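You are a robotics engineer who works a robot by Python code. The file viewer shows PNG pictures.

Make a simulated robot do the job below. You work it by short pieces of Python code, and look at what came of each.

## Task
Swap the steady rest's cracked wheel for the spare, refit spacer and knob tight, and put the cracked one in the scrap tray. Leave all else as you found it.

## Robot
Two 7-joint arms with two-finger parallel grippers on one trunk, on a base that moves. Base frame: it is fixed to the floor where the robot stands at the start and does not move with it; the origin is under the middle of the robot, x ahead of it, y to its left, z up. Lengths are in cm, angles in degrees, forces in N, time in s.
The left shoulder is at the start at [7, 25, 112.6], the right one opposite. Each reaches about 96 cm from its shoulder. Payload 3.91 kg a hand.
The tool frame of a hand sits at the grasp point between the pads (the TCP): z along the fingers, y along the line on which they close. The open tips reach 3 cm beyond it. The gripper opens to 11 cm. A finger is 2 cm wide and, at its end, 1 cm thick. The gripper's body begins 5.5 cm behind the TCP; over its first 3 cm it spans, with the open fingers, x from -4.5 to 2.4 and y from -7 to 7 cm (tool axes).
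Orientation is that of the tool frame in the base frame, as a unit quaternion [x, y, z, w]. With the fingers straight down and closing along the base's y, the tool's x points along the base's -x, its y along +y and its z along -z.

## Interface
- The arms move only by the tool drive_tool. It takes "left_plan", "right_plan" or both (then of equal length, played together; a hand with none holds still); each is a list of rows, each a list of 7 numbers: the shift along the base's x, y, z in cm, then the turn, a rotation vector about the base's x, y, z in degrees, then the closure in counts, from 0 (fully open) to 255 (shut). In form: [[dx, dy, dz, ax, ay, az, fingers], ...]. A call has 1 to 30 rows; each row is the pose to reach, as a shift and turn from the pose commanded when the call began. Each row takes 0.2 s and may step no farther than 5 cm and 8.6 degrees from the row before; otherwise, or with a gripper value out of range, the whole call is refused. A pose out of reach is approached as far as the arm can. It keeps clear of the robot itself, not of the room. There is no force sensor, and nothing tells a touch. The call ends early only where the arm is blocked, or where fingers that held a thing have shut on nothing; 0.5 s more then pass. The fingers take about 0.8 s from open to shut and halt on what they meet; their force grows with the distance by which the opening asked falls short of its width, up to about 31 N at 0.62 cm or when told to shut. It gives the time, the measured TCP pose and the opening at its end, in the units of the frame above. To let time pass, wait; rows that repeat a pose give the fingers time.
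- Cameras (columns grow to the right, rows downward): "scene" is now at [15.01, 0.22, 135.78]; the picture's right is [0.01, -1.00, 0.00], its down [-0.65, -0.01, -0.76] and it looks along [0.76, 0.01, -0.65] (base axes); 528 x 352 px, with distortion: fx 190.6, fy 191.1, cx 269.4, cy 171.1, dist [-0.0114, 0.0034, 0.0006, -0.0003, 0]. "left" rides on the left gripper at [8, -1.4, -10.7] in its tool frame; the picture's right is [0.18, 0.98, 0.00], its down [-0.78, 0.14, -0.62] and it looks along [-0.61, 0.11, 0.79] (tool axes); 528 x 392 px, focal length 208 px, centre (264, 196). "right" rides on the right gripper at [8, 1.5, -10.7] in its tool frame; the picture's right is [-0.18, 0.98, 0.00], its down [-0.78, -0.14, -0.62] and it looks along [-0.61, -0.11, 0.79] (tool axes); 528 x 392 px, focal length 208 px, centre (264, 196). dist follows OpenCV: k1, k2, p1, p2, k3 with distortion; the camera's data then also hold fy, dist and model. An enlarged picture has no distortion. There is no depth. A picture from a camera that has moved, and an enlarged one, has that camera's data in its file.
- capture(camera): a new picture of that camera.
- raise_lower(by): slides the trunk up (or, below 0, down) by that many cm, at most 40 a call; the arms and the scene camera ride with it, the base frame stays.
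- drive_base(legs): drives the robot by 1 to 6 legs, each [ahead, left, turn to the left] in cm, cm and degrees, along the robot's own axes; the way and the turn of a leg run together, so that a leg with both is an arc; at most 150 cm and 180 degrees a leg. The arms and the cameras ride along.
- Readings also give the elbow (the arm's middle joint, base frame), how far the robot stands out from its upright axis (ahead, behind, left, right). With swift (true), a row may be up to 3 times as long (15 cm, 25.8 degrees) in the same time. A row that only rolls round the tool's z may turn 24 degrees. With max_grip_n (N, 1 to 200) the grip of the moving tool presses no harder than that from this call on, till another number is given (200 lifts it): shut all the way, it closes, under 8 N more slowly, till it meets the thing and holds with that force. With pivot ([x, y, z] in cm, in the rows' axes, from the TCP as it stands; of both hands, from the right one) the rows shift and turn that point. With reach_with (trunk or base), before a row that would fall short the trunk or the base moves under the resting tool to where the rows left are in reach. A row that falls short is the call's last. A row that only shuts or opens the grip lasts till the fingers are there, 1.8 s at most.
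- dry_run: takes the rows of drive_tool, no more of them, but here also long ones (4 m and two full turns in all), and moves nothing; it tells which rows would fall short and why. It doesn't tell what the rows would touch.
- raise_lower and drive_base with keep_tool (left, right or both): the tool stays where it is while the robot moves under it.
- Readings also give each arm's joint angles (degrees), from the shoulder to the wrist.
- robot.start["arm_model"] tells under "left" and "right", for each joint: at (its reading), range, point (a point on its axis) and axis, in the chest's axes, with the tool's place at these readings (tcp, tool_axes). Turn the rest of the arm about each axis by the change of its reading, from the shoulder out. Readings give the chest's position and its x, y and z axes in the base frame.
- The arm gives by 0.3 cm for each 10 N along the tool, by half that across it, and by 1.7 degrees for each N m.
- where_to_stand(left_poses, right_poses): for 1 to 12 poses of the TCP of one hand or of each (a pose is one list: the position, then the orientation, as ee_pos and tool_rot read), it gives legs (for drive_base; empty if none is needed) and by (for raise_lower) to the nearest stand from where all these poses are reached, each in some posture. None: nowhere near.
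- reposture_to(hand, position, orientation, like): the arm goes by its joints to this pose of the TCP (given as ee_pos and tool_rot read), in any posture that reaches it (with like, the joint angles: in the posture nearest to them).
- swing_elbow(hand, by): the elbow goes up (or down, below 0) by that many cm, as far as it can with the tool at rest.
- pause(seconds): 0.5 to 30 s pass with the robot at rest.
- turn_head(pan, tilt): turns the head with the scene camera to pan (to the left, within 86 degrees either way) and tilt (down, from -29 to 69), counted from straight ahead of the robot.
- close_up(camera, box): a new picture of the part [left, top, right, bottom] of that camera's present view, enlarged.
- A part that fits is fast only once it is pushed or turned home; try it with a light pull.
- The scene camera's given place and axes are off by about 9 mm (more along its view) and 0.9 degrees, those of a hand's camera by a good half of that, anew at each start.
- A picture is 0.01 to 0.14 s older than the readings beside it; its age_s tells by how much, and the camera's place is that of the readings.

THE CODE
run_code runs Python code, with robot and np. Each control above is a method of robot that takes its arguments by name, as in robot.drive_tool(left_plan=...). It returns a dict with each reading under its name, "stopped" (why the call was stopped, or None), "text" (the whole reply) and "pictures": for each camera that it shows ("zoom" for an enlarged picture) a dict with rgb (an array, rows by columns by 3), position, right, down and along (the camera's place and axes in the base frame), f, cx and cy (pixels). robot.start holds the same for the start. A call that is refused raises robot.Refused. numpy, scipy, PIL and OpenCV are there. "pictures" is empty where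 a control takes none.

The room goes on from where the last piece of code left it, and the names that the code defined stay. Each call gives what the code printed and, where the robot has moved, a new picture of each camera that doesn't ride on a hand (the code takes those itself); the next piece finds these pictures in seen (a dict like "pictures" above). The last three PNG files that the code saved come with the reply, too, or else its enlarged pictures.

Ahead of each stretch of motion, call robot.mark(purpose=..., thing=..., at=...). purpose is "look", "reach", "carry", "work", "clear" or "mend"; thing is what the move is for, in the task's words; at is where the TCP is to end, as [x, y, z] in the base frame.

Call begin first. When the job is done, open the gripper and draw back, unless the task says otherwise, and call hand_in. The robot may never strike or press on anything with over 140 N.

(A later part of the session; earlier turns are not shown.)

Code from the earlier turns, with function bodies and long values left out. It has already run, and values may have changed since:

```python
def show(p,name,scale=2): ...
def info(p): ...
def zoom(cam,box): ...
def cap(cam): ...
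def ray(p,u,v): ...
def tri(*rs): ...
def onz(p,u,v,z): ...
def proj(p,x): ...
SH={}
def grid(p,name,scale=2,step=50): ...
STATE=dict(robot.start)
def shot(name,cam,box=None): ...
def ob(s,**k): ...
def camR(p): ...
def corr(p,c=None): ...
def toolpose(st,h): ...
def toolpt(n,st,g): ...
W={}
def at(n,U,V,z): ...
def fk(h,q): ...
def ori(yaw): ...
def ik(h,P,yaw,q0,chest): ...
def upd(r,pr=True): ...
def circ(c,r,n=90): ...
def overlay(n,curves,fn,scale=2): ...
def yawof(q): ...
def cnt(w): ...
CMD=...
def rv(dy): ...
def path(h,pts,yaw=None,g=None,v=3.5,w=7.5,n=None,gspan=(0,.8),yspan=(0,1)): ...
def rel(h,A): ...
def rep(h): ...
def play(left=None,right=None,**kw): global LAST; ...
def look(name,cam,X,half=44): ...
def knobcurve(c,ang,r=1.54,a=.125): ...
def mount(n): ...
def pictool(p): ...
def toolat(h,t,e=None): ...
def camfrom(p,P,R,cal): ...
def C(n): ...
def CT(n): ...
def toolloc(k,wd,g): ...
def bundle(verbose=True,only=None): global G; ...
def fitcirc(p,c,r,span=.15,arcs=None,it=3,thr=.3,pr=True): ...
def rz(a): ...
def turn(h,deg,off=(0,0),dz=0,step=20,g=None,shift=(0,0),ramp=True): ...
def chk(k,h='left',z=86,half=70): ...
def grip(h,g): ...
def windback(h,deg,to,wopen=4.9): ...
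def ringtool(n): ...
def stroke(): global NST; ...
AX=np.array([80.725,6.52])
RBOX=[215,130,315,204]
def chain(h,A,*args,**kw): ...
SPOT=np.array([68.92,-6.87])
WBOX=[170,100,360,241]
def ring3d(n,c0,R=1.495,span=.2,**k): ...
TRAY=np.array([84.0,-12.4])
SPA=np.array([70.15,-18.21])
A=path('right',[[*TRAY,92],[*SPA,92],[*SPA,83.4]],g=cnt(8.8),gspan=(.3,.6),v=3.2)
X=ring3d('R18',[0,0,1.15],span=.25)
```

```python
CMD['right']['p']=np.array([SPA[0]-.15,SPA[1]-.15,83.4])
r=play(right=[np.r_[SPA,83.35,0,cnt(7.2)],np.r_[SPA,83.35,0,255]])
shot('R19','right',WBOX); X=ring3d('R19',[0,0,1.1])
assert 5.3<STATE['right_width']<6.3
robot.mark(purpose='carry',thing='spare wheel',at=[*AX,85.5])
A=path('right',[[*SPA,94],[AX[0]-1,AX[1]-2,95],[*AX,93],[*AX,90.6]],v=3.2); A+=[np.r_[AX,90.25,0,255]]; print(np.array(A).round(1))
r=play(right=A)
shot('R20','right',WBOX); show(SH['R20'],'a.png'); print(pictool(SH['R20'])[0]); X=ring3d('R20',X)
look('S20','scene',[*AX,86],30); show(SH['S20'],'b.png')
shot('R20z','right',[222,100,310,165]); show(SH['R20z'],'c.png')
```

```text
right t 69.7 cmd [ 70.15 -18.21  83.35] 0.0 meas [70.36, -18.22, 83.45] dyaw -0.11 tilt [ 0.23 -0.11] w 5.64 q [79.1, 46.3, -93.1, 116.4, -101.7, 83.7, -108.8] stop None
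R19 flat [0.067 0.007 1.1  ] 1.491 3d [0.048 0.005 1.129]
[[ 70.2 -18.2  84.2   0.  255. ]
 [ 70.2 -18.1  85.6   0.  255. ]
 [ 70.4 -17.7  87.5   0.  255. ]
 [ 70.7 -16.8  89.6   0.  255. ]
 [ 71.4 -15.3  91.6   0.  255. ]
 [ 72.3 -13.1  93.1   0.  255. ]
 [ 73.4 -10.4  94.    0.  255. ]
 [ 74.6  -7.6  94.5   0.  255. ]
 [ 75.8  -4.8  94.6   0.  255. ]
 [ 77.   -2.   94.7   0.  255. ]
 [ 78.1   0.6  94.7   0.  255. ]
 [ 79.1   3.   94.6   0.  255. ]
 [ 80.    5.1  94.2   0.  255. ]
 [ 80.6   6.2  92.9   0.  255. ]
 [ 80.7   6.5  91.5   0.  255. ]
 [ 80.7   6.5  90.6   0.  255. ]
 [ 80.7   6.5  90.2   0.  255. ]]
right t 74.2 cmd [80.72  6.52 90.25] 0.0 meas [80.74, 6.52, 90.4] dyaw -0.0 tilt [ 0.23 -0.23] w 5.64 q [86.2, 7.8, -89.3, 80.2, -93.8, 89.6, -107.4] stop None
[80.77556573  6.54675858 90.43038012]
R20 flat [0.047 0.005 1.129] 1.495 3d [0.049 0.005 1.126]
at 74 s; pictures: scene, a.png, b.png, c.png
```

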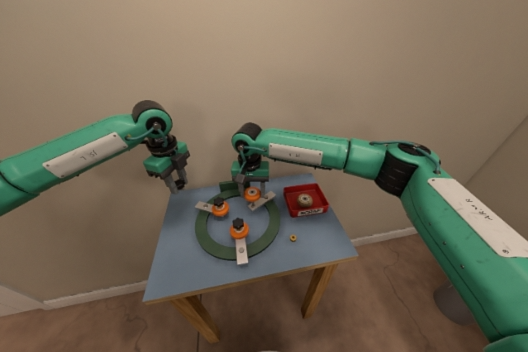

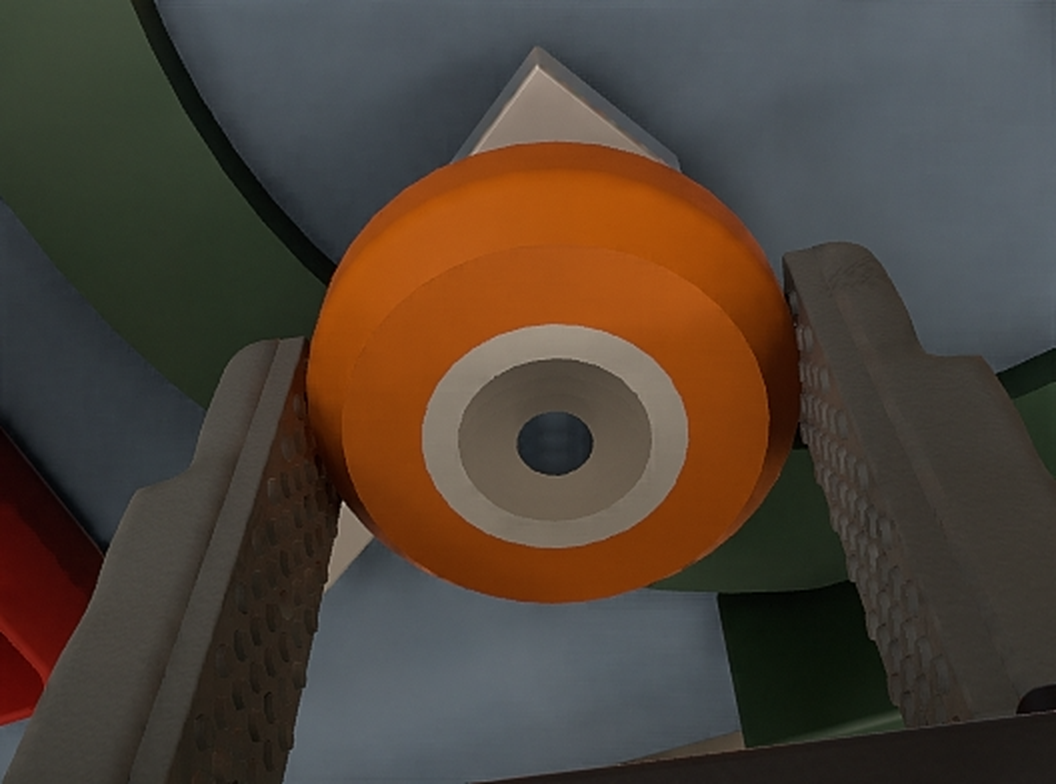

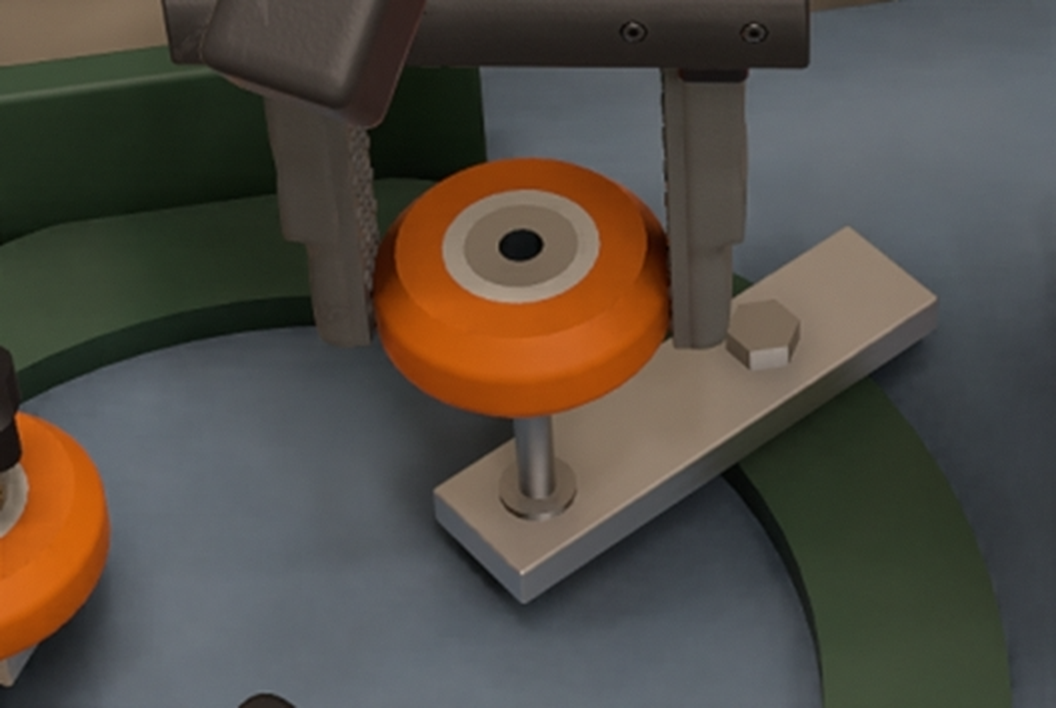

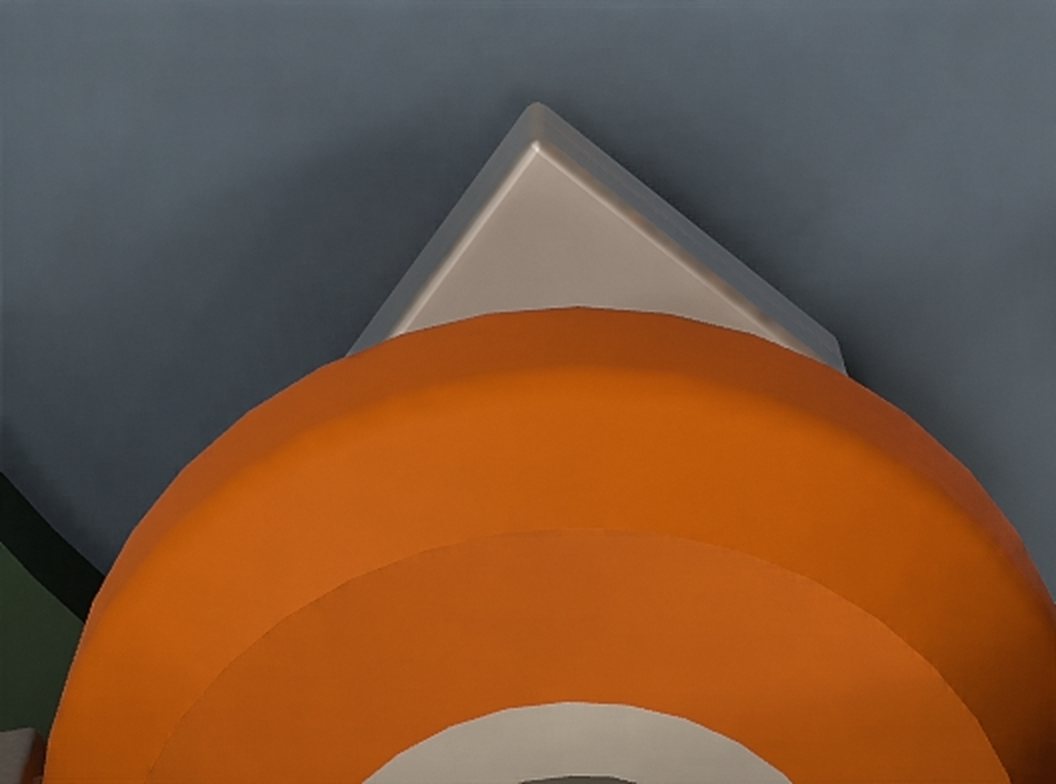

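```python
TP={'w15':np.array([-0.069,-0.006,1.075]),'w20':np.array([0.049,0.005,1.126])}
_toolloc=toolloc
def toolloc(k,wd,g): return TP[k] if k in TP else _toolloc(k,wd,g)
ob('S15',R_w15=(519,218))
ob('S16',RI1=(519,481),RI2=(445,411),ST=(521,286),RB=(719,272),RAf=(791,192),RAn=(866,251))
ob('R13',C3=(465,373),C1=(650,387),C2=(679,478),C4=(442,522),RB=(300,659),ST=(551,584))
ob('R20',RI1=(538,64))
ob('S20',R_w20=(521,244),RI1=(523,573),RI2=(433,489),RB=(764,325),RAf=(849,226),RAn=(939,298))
bundle(only=['ST','RI1','RI2'])
P,R=toolat('right',STATE['t']); top=P+R@TP['w20']; print('hole top',top.round(3),'bottom',(P+R@(TP['w20']+[0,0,2.2])).round(3),'stud',W['ST'].round(3))
fitcirc(C('S16'),[*AX,82.13],.8,span=.1); fitcirc(C('R9'),[*AX,84.35],1.49)
```

```text
cost 135.0 302
scene [-0.15  0.1   0.57  0.88  0.56  0.24] [0.08 0.09 0.09 0.08 0.07 0.07]
left [-0.1   0.18  0.1   0.04 -0.48  0.18] [0.02 0.03 0.04 0.08 0.06 0.05]
right [-0.29  0.12  1.24  0.   -0.47  0.32] [0.02 0.03 0.04 0.08 0.06 0.05]
G [ 0.96  0.07  2.96  2.31  4.58  2.52 -6.44]
RI1 [78.69  6.73 81.88] [0.06 0.03 0.08]
RI2 [80.86  8.71 81.87] [0.09 0.03 0.11]
ST [80.75  6.54 86.48] [0.03 0.02 0.05]
('left', 0.0) [0.03 0.05 0.08 0.05 0.01 0.03] [ 57.23  26.55 104.63]
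('left', 2.4) [-0.02 -0.04 -0.05 -0.02  0.05 -0.03] [ 77.53  26.84 104.61]
('left', 5.5) [ 0.05  0.02  0.03  0.02 -0.01 -0.04] [80.56  6.78 92.17]
('left', 7.4) [ 0.03  0.03 -0.    0.01 -0.    0.01] [80.86  6.42 88.5 ]
('left', 9.1) [ 0.13  0.    0.13 -0.02 -0.03 -0.03] [80.87  6.55 88.56]
('left', 39.9) [ 0.01  0.09 -0.02  0.01 -0.01  0.01] [80.75  6.53 88.79]
('left', 43.4) [-0.04  0.01  0.    0.    0.    0.  ] [80.66  6.53 89.21]
('left', 45.2) [-0.03 -0.    0.02 -0.    0.   -0.  ] [80.65  6.43 95.33]
('right', 0.0) [-0.   -0.08 -0.09 -0.04 -0.04 -0.01] [ 48.79 -11.5  106.73]
('right', 2.4) [ 0.01  0.03 -0.02  0.01  0.01 -0.01] [ 69.27 -11.2  106.74]
('right', 49.0) [-0.01 -0.01  0.05  0.01  0.01  0.02] [80.76  6.39 91.61]
('right', 58.8) [-0.08 -0.09 -0.04 -0.03 -0.03  0.03] [80.62  6.64 85.39]
('right', 61.8) [-0.07  0.   -0.04  0.01  0.01  0.01] [80.79  6.52 91.57]
('right', 74.2) [-0.01 -0.02 -0.05 -0.01 -0.01  0.  ] [80.76  6.53 90.39]
('scene', 0.0) [-0.01  0.02  0.    0.03  0.02  0.  ] 
('scene', 2.4) [ 0.01 -0.01 -0.02 -0.   -0.   -0.03] 
('scene', 5.5) [ 0.01  0.01  0.01 -0.01  0.01 -0.01] 
('scene', 45.2) [-0.   -0.    0.   -0.    0.    0.02] 
('scene', 49.0) [-0.01 -0.   -0.01 -0.    0.    0.02] 
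('scene', 61.8) [-0.   -0.01  0.01  0.01  0.    0.01] 
('scene', 64.6) [ 0.    0.    0.    0.01 -0.01  0.  ] 
('scene', 74.2) [-0.   -0.   -0.   -0.   -0.01 -0.01] 
hole top [80.712  6.527 89.259] bottom [80.706  6.519 87.059] stud [80.748  6.542 86.479]
c [80.693  6.554 82.13 ] r 0.832 n 101 med 0.0154
c [80.777  6.539 84.35 ] r 1.499 n 112 med 0.004
at 74 s; pictures: none, as the robot has not moved
```

```python
AX=np.array([80.75,6.54])
CMD['right']['p']=np.array([80.76,6.53,90.33]); T=np.array([80.81,6.545])
r=play(right=[np.r_[T,z,0,255] for z in (90.1,89.85,89.6,89.35,89.15)])
def wheelstate(k):
    shot('R'+k,'right',WBOX); show(SH['R'+k],'a.png'); P,R=pictool(SH['R'+k]); print(P.round(2)); X=ring3d('R'+k,TP['w20'])
    look('S'+k,'scene',[*AX,86],30); show(SH['S'+k],'b.png'); c=P+R@X
    c,r=fitcirc(C('S'+k),c,1.495,span=.2); o=C('S'+k)['position']; print('top on axis x:',(o+(c-o)*(AX[0]-o[0])/(c[0]-o[0])).round(2))
wheelstate('21')
```

```text
right t 75.7 cmd [80.81  6.54 89.15] 0.0 meas [80.76, 6.42, 89.1] dyaw -0.0 tilt [ 0.11 -0.11] w 5.64 q [85.3, 7.8, -89.9, 80.2, -94.6, 88.7, -107.4] stop None
[80.68  6.57 89.11]
R21 flat [0.024 0.    1.126] 1.502 3d [0.055 0.005 1.078]
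c [80.646  6.52  88.034] r 1.5 n 120 med 0.0053
top on axis x: [80.75  6.53 87.92]
at 76 s; pictures: scene, a.png, b.png
```

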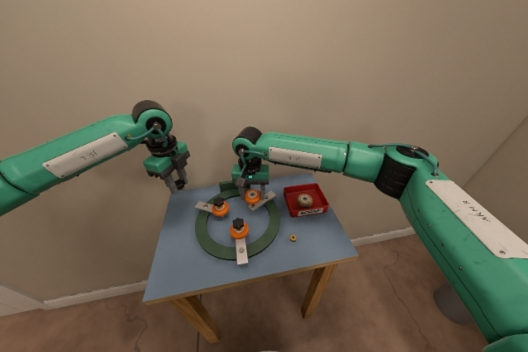

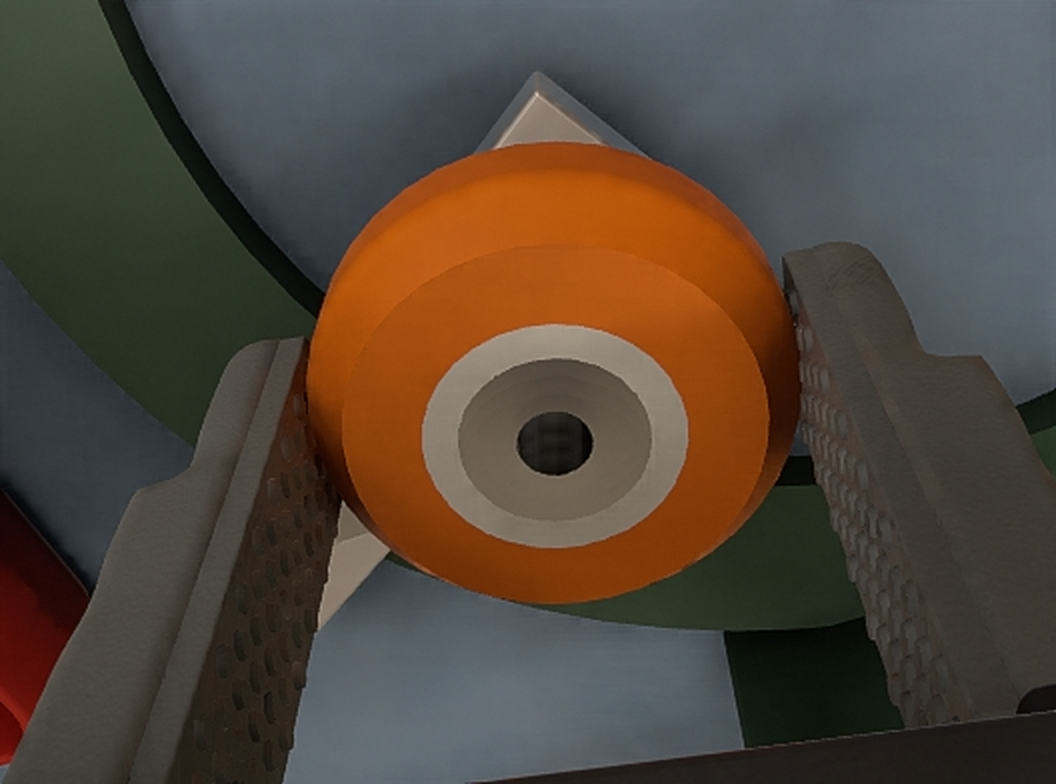

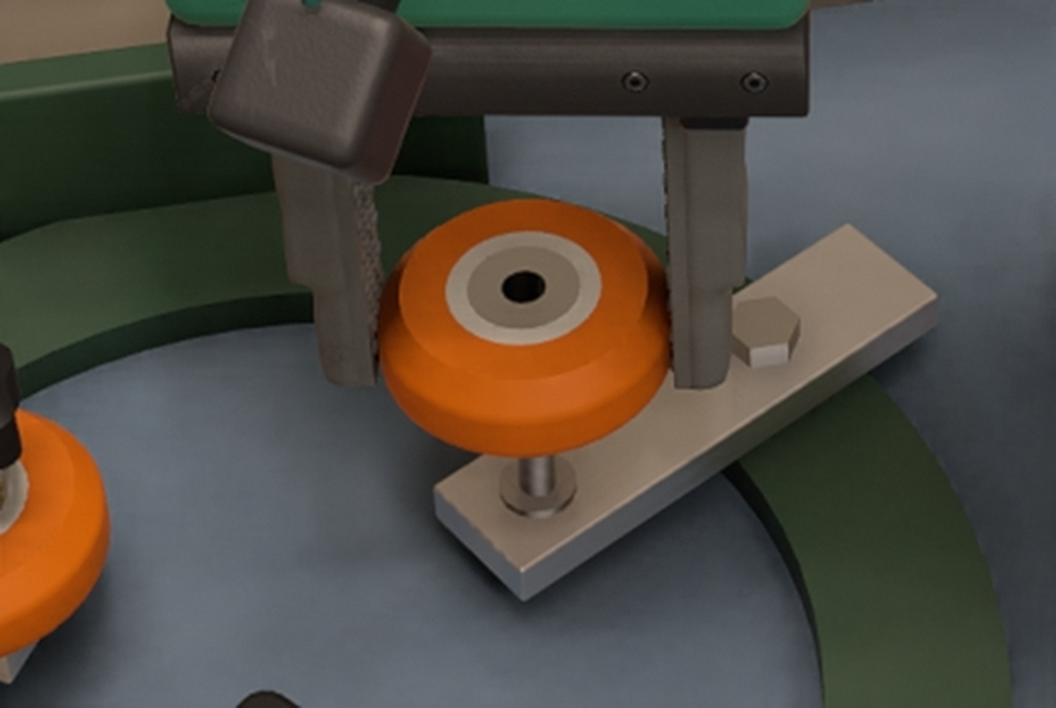

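```python
T=np.array([80.83,6.545])
r=play(right=[np.r_[T,z,0,255] for z in (88.7,88.0,87.3,86.6,86.1,85.7,85.45)])
wheelstate('22')
```

```text
right t 77.5 cmd [80.83  6.54 85.45] 0.0 meas [80.87, 6.57, 85.41] dyaw -0.11 tilt [ 0.11 -0.23] w 5.64 q [82.7, 7.3, -91.7, 78.7, -96.7, 86.1, -108.0] stop None
[80.96  6.72 85.71]
R22 flat [ 0.023 -0.001  1.126] 1.501 3d [0.053 0.004 1.08 ]
c [80.839  6.621 84.632] r 1.322 n 59 med 0.0199
top on axis x: [80.75  6.61 84.73]
at 77 s; pictures: scene, a.png, b.png
```

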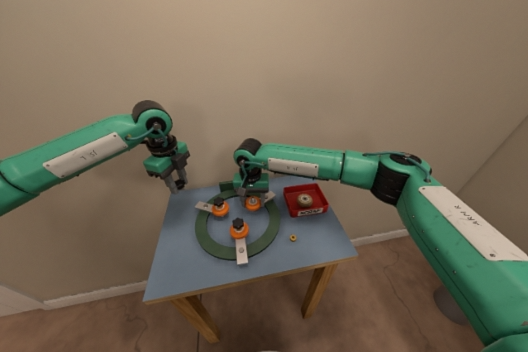

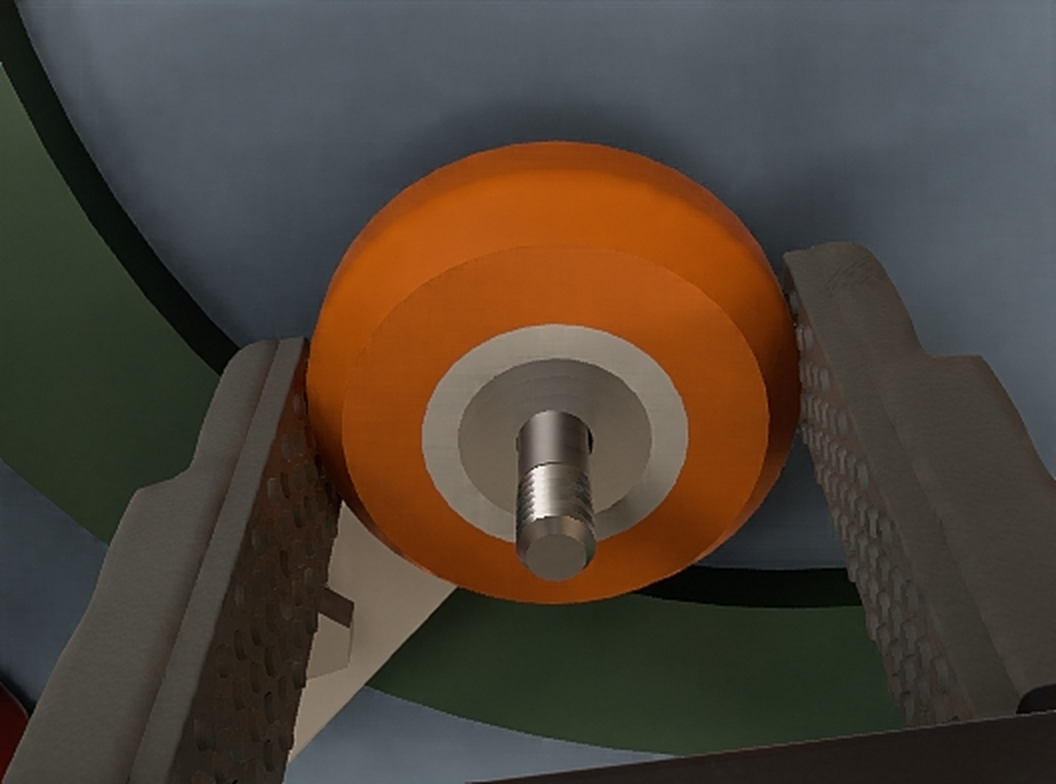

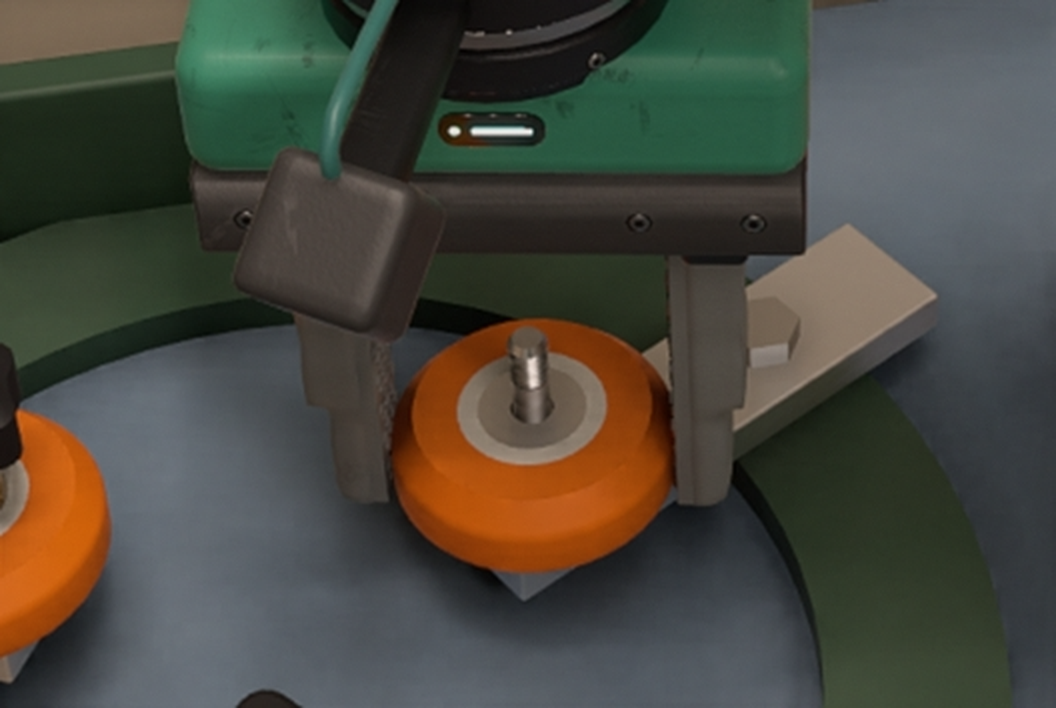

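```python
def topz(n,z=84.4,R=1.495,span=.15):
    c,r=fitcirc(C(n),[*AX,z],R,span=span,pr=False); o=C(n)['position']; print(n,'r',round(r,3),'top on axis:',(o+(c-o)*(AX[0]-o[0])/(c[0]-o[0])).round(3))
topz('S13'); topz('S22')
r=play(right=[np.r_[80.79,6.53,85.25,0,255]])
r=play(right=[np.r_[80.79,6.53,85.32,0,cnt(8.0)]])
look('S23','scene',[*AX,86],30); show(SH['S23'],'b.png'); topz('S23')
shot('R23','right',WBOX); show(SH['R23'],'a.png'); X=ring3d('R23',TP['w20'])
look('S23s','scene',[*SPOT,81],30); show(SH['S23s'],'c.png'); fitcirc(C('S23s'),[69.1,-6.8,80.95],.43,span=.2)
```

```text
S13 r 1.497 top on axis: [80.75   6.555 84.385]
S22 r 1.501 top on axis: [80.75   6.553 84.465]
right t 77.8 cmd [80.79  6.53 85.25] 0.0 meas [80.87, 6.57, 85.41] dyaw -0.11 tilt [ 0.11 -0.11] w 5.64 q [82.7, 7.4, -91.7, 78.7, -96.7, 86.1, -108.1] stop None
right t 78.8 cmd [80.79  6.53 85.32] 0.0 meas [80.76, 6.56, 85.11] dyaw -0.0 tilt [ 0.23 -0.23] w 7.97 q [82.5, 7.4, -91.8, 78.8, -96.9, 85.9, -108.0] stop None
S23 r 1.501 top on axis: [80.75   6.549 84.46 ]
R23 flat [-0.266 -0.045  1.126] 1.56 3d [ 0.043 -0.001  0.673]
c [68.977 -6.926 80.95 ] r 0.437 n 120 med 0.003
at 79 s; pictures: scene, b.png, a.png, c.png
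```

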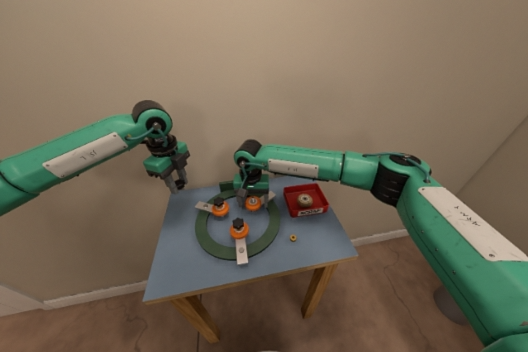

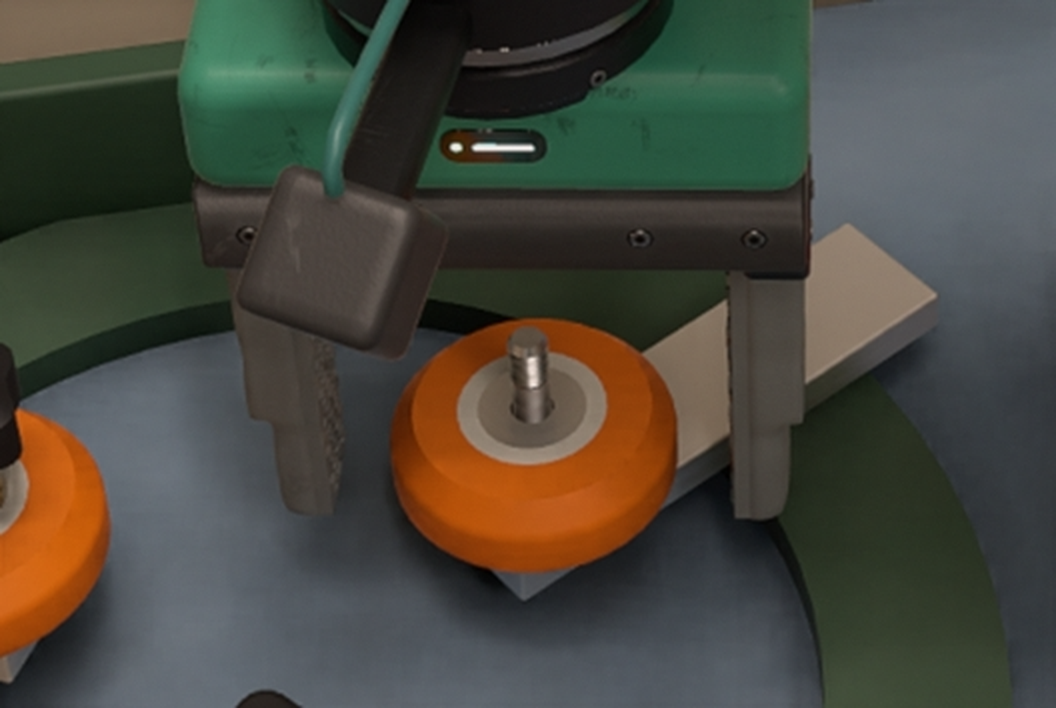

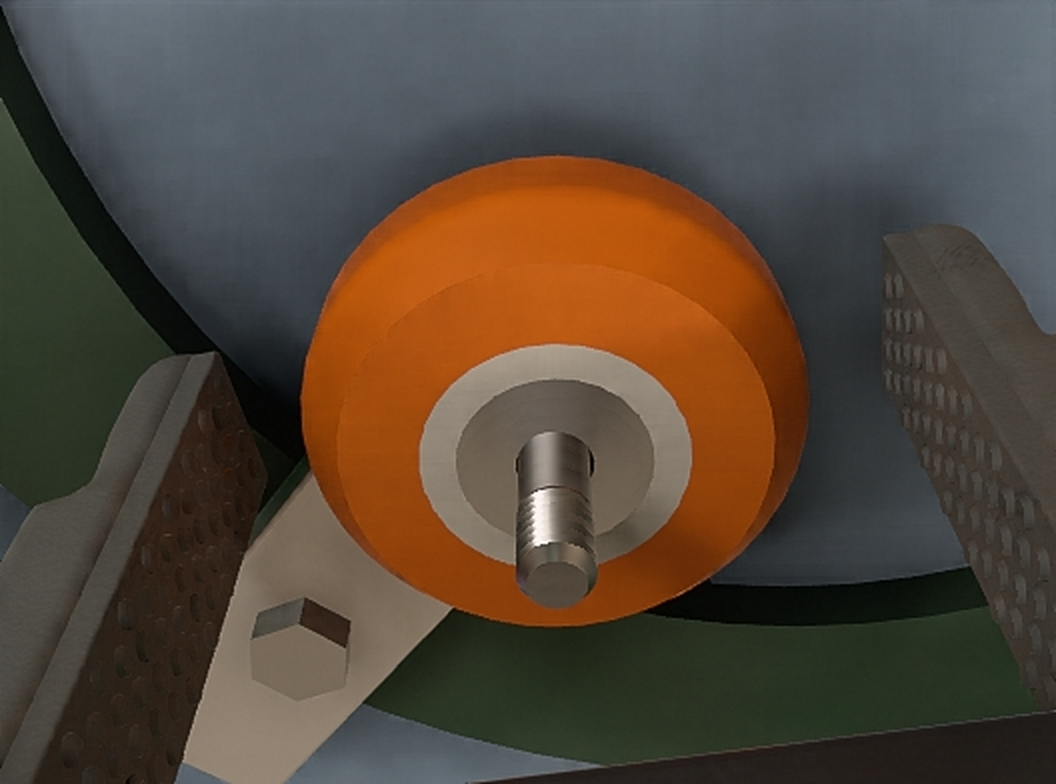

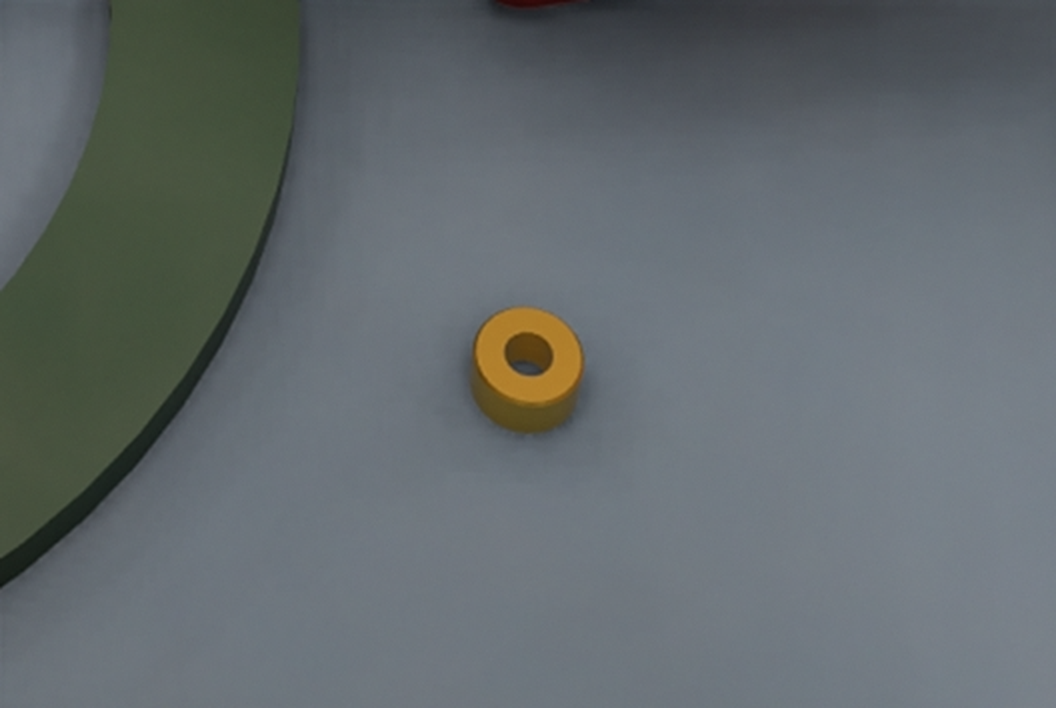

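```python
CMD['right']['p']=np.array([80.79,6.54,85.12]); SPOT=np.array([69.05,-6.87])
robot.mark(purpose='reach',thing='spacer',at=[*SPOT,83.2])
A=path('right',[[80.79,6.54,96],[*SPOT,93],[*SPOT,83.35]],g=cnt(4.2),gspan=(.35,.7),v=3.2); print(np.array(A).round(1))
r=play(right=A)
shot('R24','right',RBOX); show(SH['R24'],'a.png'); print(pictool(SH['R24'])[0])
X=ring3d('R24',[0,0,2.35],R=.435,span=.25); X=ring3d('R24',X,R=.94,span=.05)
ring3d('R11',[-.13,0,2.18],R=.435,span=.1)
```

```text
[[ 80.8   6.5  86.    0.   69.5]
 [ 80.7   6.4  87.5   0.   69.5]
 [ 80.5   6.2  89.5   0.   69.5]
 [ 79.9   5.5  91.8   0.   69.5]
 [ 78.6   4.1  93.8   0.   71.3]
 [ 76.8   2.   94.6   0.   89.3]
 [ 74.8  -0.3  94.5   0.  107.3]
 [ 72.9  -2.5  93.6   0.  125.3]
 [ 71.2  -4.4  92.1   0.  143.3]
 [ 70.1  -5.7  90.    0.  157.6]
 [ 69.4  -6.4  87.7   0.  157.6]
 [ 69.2  -6.8  85.8   0.  157.6]
 [ 69.1  -6.9  84.3   0.  157.6]
 [ 69.   -6.9  83.4   0.  157.6]]
right t 82.6 cmd [69.05 -6.87 83.35] 0.0 meas [69.1, -7.02, 83.41] dyaw 0.0 tilt [0.34 0.  ] w 4.21 q [79.4, 30.6, -93.3, 112.8, -101.7, 85.5, -96.8] stop None
[69.17715429 -7.13995589 83.67477326]
R24 flat [-0.096 -0.068  2.35 ] 0.508 3d [0.951 0.089 0.605]
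R24 flat [0.95  0.084 0.605] 0.941 3d [0.955 0.084 0.597]
R11 flat [-0.154 -0.005  2.18 ] 0.443 3d [-0.016  0.015  1.955]
at 83 s; pictures: scene, a.png
```

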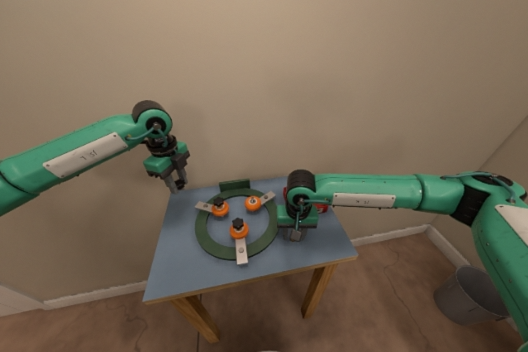

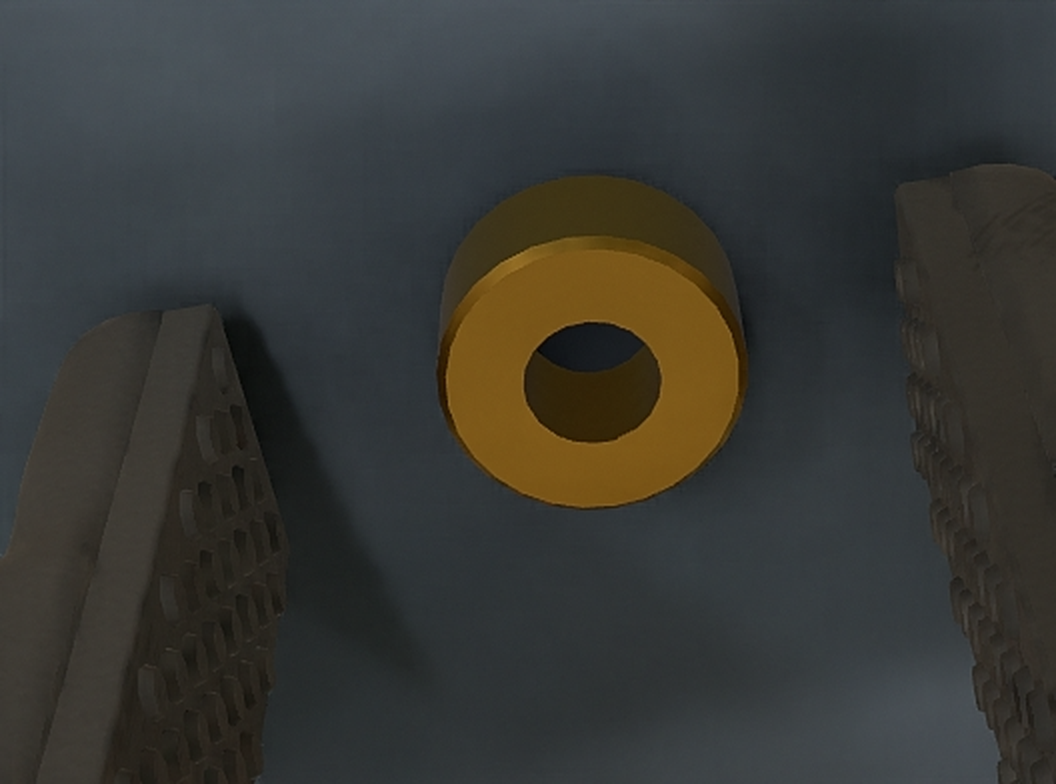

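```python
c0=onz(CT('R24'),592/2,382/2,2.5); X=ring3d('R24',c0,R=.94,span=.04); X2=ring3d('R24',c0,R=.443,span=.05)
ring3d('R11',[-.13,0,2.18],R=.94,span=.04); ring3d('R12',[-.21,0,2.18],R=.94,span=.04);ring3d('R12',[-.21,0,2.18],R=.443,span=.04)
```

```text
R24 flat [0.19 0.14 2.5 ] 0.934 3d [0.148 0.135 2.573]
R24 flat [0.191 0.141 2.5  ] 0.439 3d [0.12  0.132 2.624]
R11 flat [-0.155 -0.005  2.18 ] 0.944 3d [-0.121 -0.     2.126]
R12 flat [-0.237  0.005  2.18 ] 0.953 3d [-0.138  0.019  2.021]
R12 flat [-0.236  0.006  2.18 ] 0.447 3d [-0.162  0.016  2.061]
at 83 s; pictures: none, as the robot has not moved
```

```python
CMD['right']['p']=np.array([SPOT[0]+.1,SPOT[1]-.13,83.56])
r=play(right=[np.r_[SPOT,83.2,0,cnt(3.4)],np.r_[SPOT,83.2,0,255]])
shot('R25','right',RBOX); X=ring3d('R25',[0,0,2.17],R=.443,span=.2); X=ring3d('R25',X,R=.94,span=.04); show(SH['R25'],'c.png')
assert 1.7<STATE['right_width']<2.05 and X[2]<2.4
robot.mark(purpose='carry',thing='spacer',at=[*AX,87.6])
T=AX+[X[0],-X[1]]
A=path('right',[[*SPOT,94],[T[0]-1,T[1]-1.5,95],[*T,93],[*T,90.5]],v=3.2); A+=[np.r_[T,90.15,0,255]]
r=play(right=A)
shot('R26','right',RBOX); show(SH['R26'],'a.png'); print(pictool(SH['R26'])[0]); XS=ring3d('R26',X,R=.94,span=.04)
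shot('R26w','right',WBOX)
look('S26','scene',[*AX,86],30); show(SH['S26'],'b.png')
```

```text
right t 83.3 cmd [69.05 -6.87 83.2 ] 0.0 meas [69.11, -6.76, 83.36] dyaw -0.0 tilt [ 0.34 -0.11] w 1.85 q [79.2, 30.2, -93.5, 112.5, -101.9, 85.5, -96.7] stop None
R25 flat [0.19  0.012 2.17 ] 0.436 3d [ 0.076 -0.004  2.365]
R25 flat [ 0.075 -0.004  2.365] 0.943 3d [ 0.1   -0.001  2.32 ]
right t 86.6 cmd [80.85  6.54 90.15] 0.0 meas [80.71, 6.96, 89.88] dyaw 0.11 tilt [0. 0.] w 1.85 q [85.9, 7.5, -89.5, 80.1, -94.2, 89.3, -107.2] stop None
[80.73758668  6.80458085 89.93916332]
R26 flat [ 0.088 -0.     2.32 ] 0.947 3d [0.138 0.007 2.236]
at 87 s; pictures: scene, c.png, a.png, b.png
```

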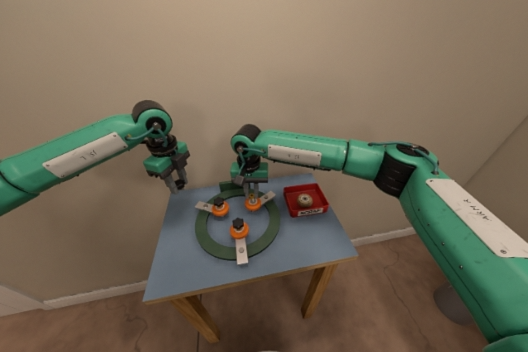

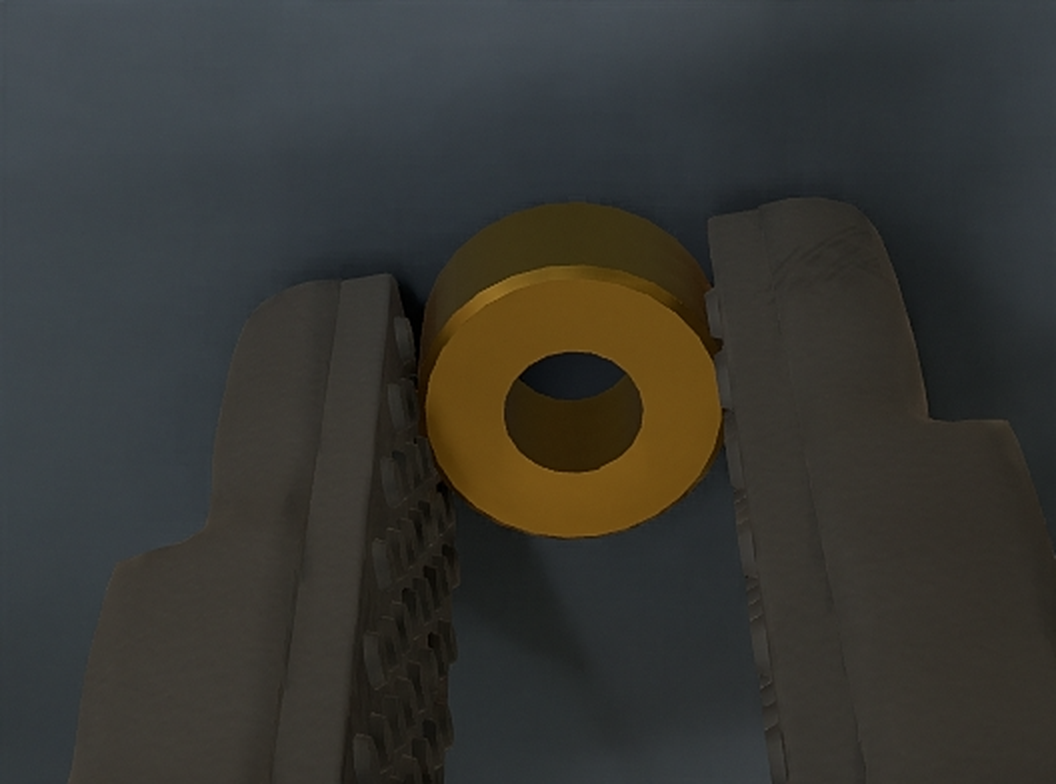

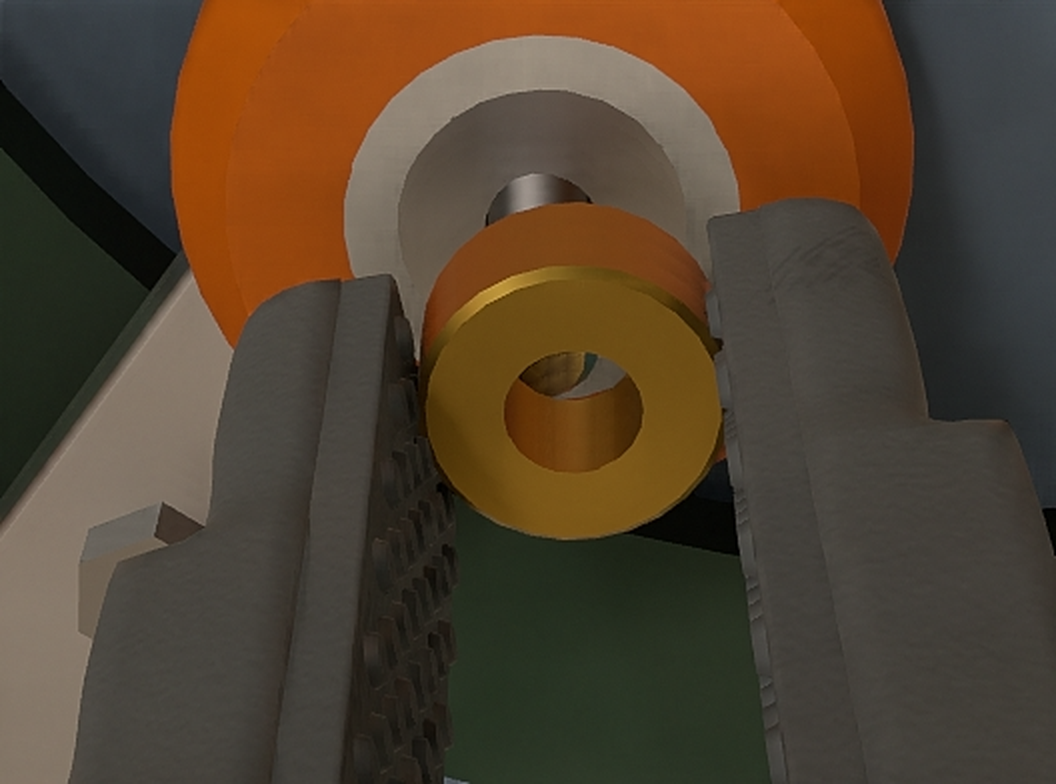

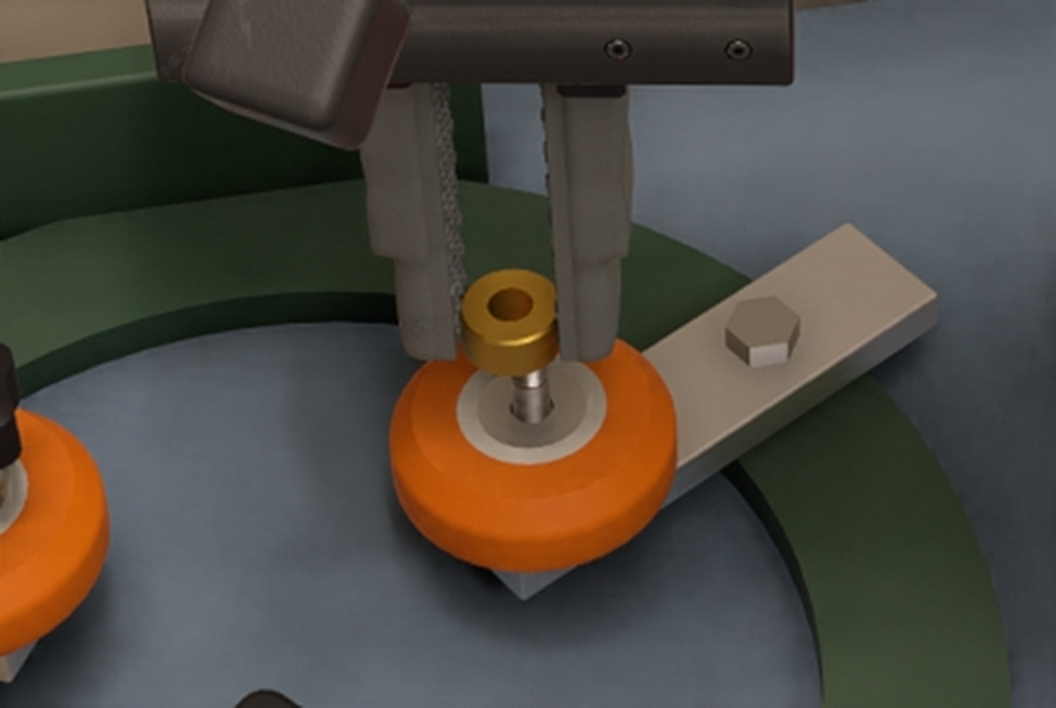

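```python
c0=onz(CT('R26'),541/2,222/2,5.5); print(c0)
XW=ring3d('R26',c0,R=1.497,span=.15,arcs=[(-95,90)]); XW2=ring3d('R26',XW,R=1.093,span=.08,arcs=[(-95,95)])
fitcirc(CT('R26'),[XW[0],XW[1],5.5],1.497,span=.1,arcs=[(-95,90)])
print('spacer'); fitcirc(CT('R26'),[.1,0,2.3],.443,span=.05)
print(onz(C('S26'),510/2,304/2,87.6),onz(C('S26'),531/2,406/2,84.4))
```

```text
[-0.07255518 -0.22451921  5.5       ]
R26 flat [-0.124 -0.227  5.5  ] 1.497 3d [-0.122 -0.226  5.497]
R26 flat [-0.126 -0.225  5.497] 1.094 3d [-0.118 -0.223  5.481]
c [-0.124 -0.227  5.5  ] r 1.497 n 93 med 0.002
spacer
c [0.114 0.001 2.3  ] r 0.442 n 115 med 0.002
[80.59832146  6.80263295 87.6       ] [80.82358412  6.57598101 84.4       ]
at 87 s; pictures: none, as the robot has not moved
```

```python
T=AX+[.114,0]
CMD['right']['p']=np.r_[T-[.235,-.228],89.9]
r=play(right=[np.r_[T,89.95,0,255]])
def spstate(k,c0):
    shot('R'+k,'right',RBOX); show(SH['R'+k],'a.png'); print(pictool(SH['R'+k])[0].round(2))
    X=ring3d('R'+k,c0,R=1.497,span=.2,arcs=[(-75,75)]); fitcirc(CT('R'+k),[.1,0,2.3],.443,span=.05)
    look('S'+k,'scene',[*AX,86],30); show(SH['S'+k],'b.png'); return X
XW=spstate('27',[.1,0,5.55])
```

```text
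right t 87.0 cmd [80.86  6.54 89.95] 0.0 meas [80.94, 6.6, 89.97] dyaw 0.0 tilt [0. 0.] w 1.85 q [86.0, 7.7, -89.4, 79.9, -94.2, 89.3, -107.5] stop None
[80.78  6.66 90.01]
R27 flat [ 0.105 -0.03   5.55 ] 1.493 3d [ 0.086 -0.032  5.591]
c [0.113 0.002 2.3  ] r 0.441 n 113 med 0.0021
at 87 s; pictures: scene, a.png, b.png
```

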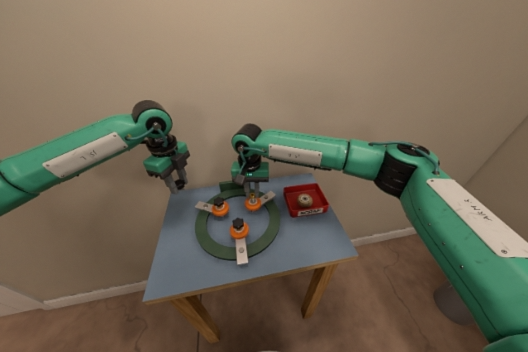

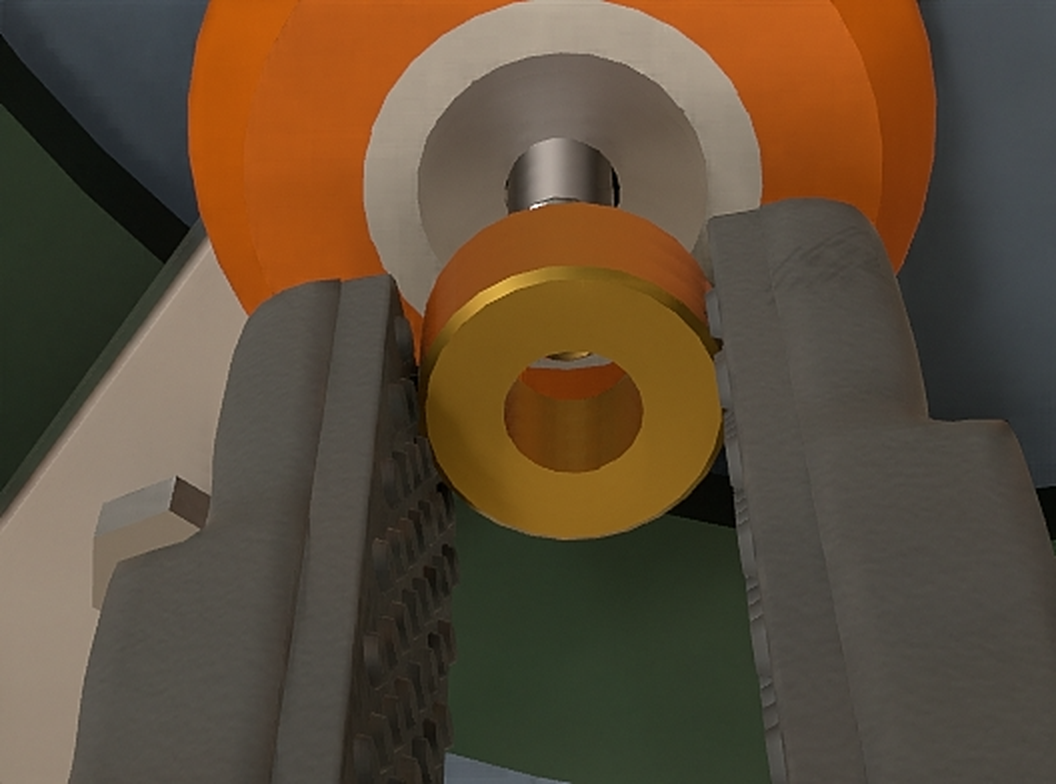

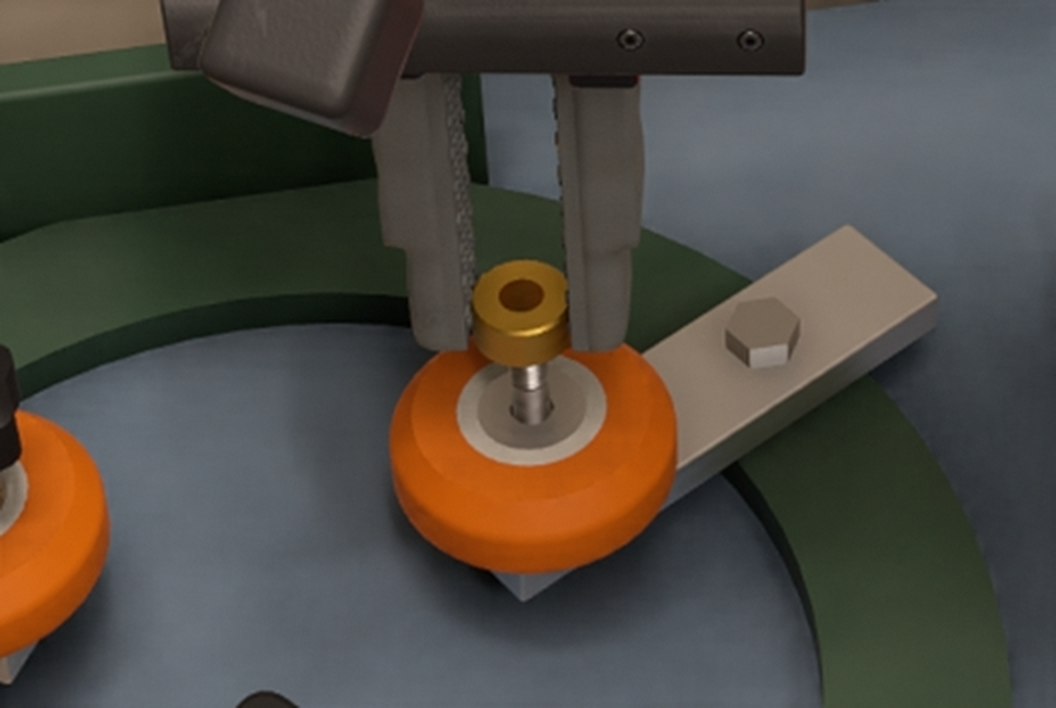

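```python
T2=T+[.05,-.025]
r=play(right=[np.r_[T2,z,0,255] for z in (89.8,89.6,89.4,89.2)])
XW=spstate('28',[.1,0,4.85])
if XW[2]<5.02:
    r=play(right=[np.r_[T2,z,0,255] for z in (88.8,88.3,87.9,87.62)])
    XW=spstate('29',[.1,0,3.3])
```

```text
right t 88.0 cmd [80.91  6.52 89.2 ] 0.0 meas [80.99, 6.48, 89.39] dyaw -0.0 tilt [ 0.23 -0.23] w 1.85 q [85.5, 7.6, -89.7, 79.5, -94.3, 89.0, -107.9] stop None
[81.02  6.53 89.47]
R28 flat [0.196 0.047 4.85 ] 1.483 3d [0.129 0.038 4.988]
c [0.114 0.001 2.3  ] r 0.441 n 109 med 0.002
right t 89.3 cmd [80.91  6.52 87.62] 0.0 meas [80.9, 6.63, 87.93] dyaw 0.0 tilt [0.11 0.11] w 1.85 q [84.3, 7.7, -90.4, 79.4, -95.3, 87.6, -108.0] stop None
[80.96  6.65 87.84]
R29 flat [0.173 0.036 3.3  ] 1.488 3d [0.132 0.03  3.377]
c [0.112 0.003 2.3  ] r 0.442 n 77 med 0.0021
at 89 s; pictures: scene, a.png, b.png
```

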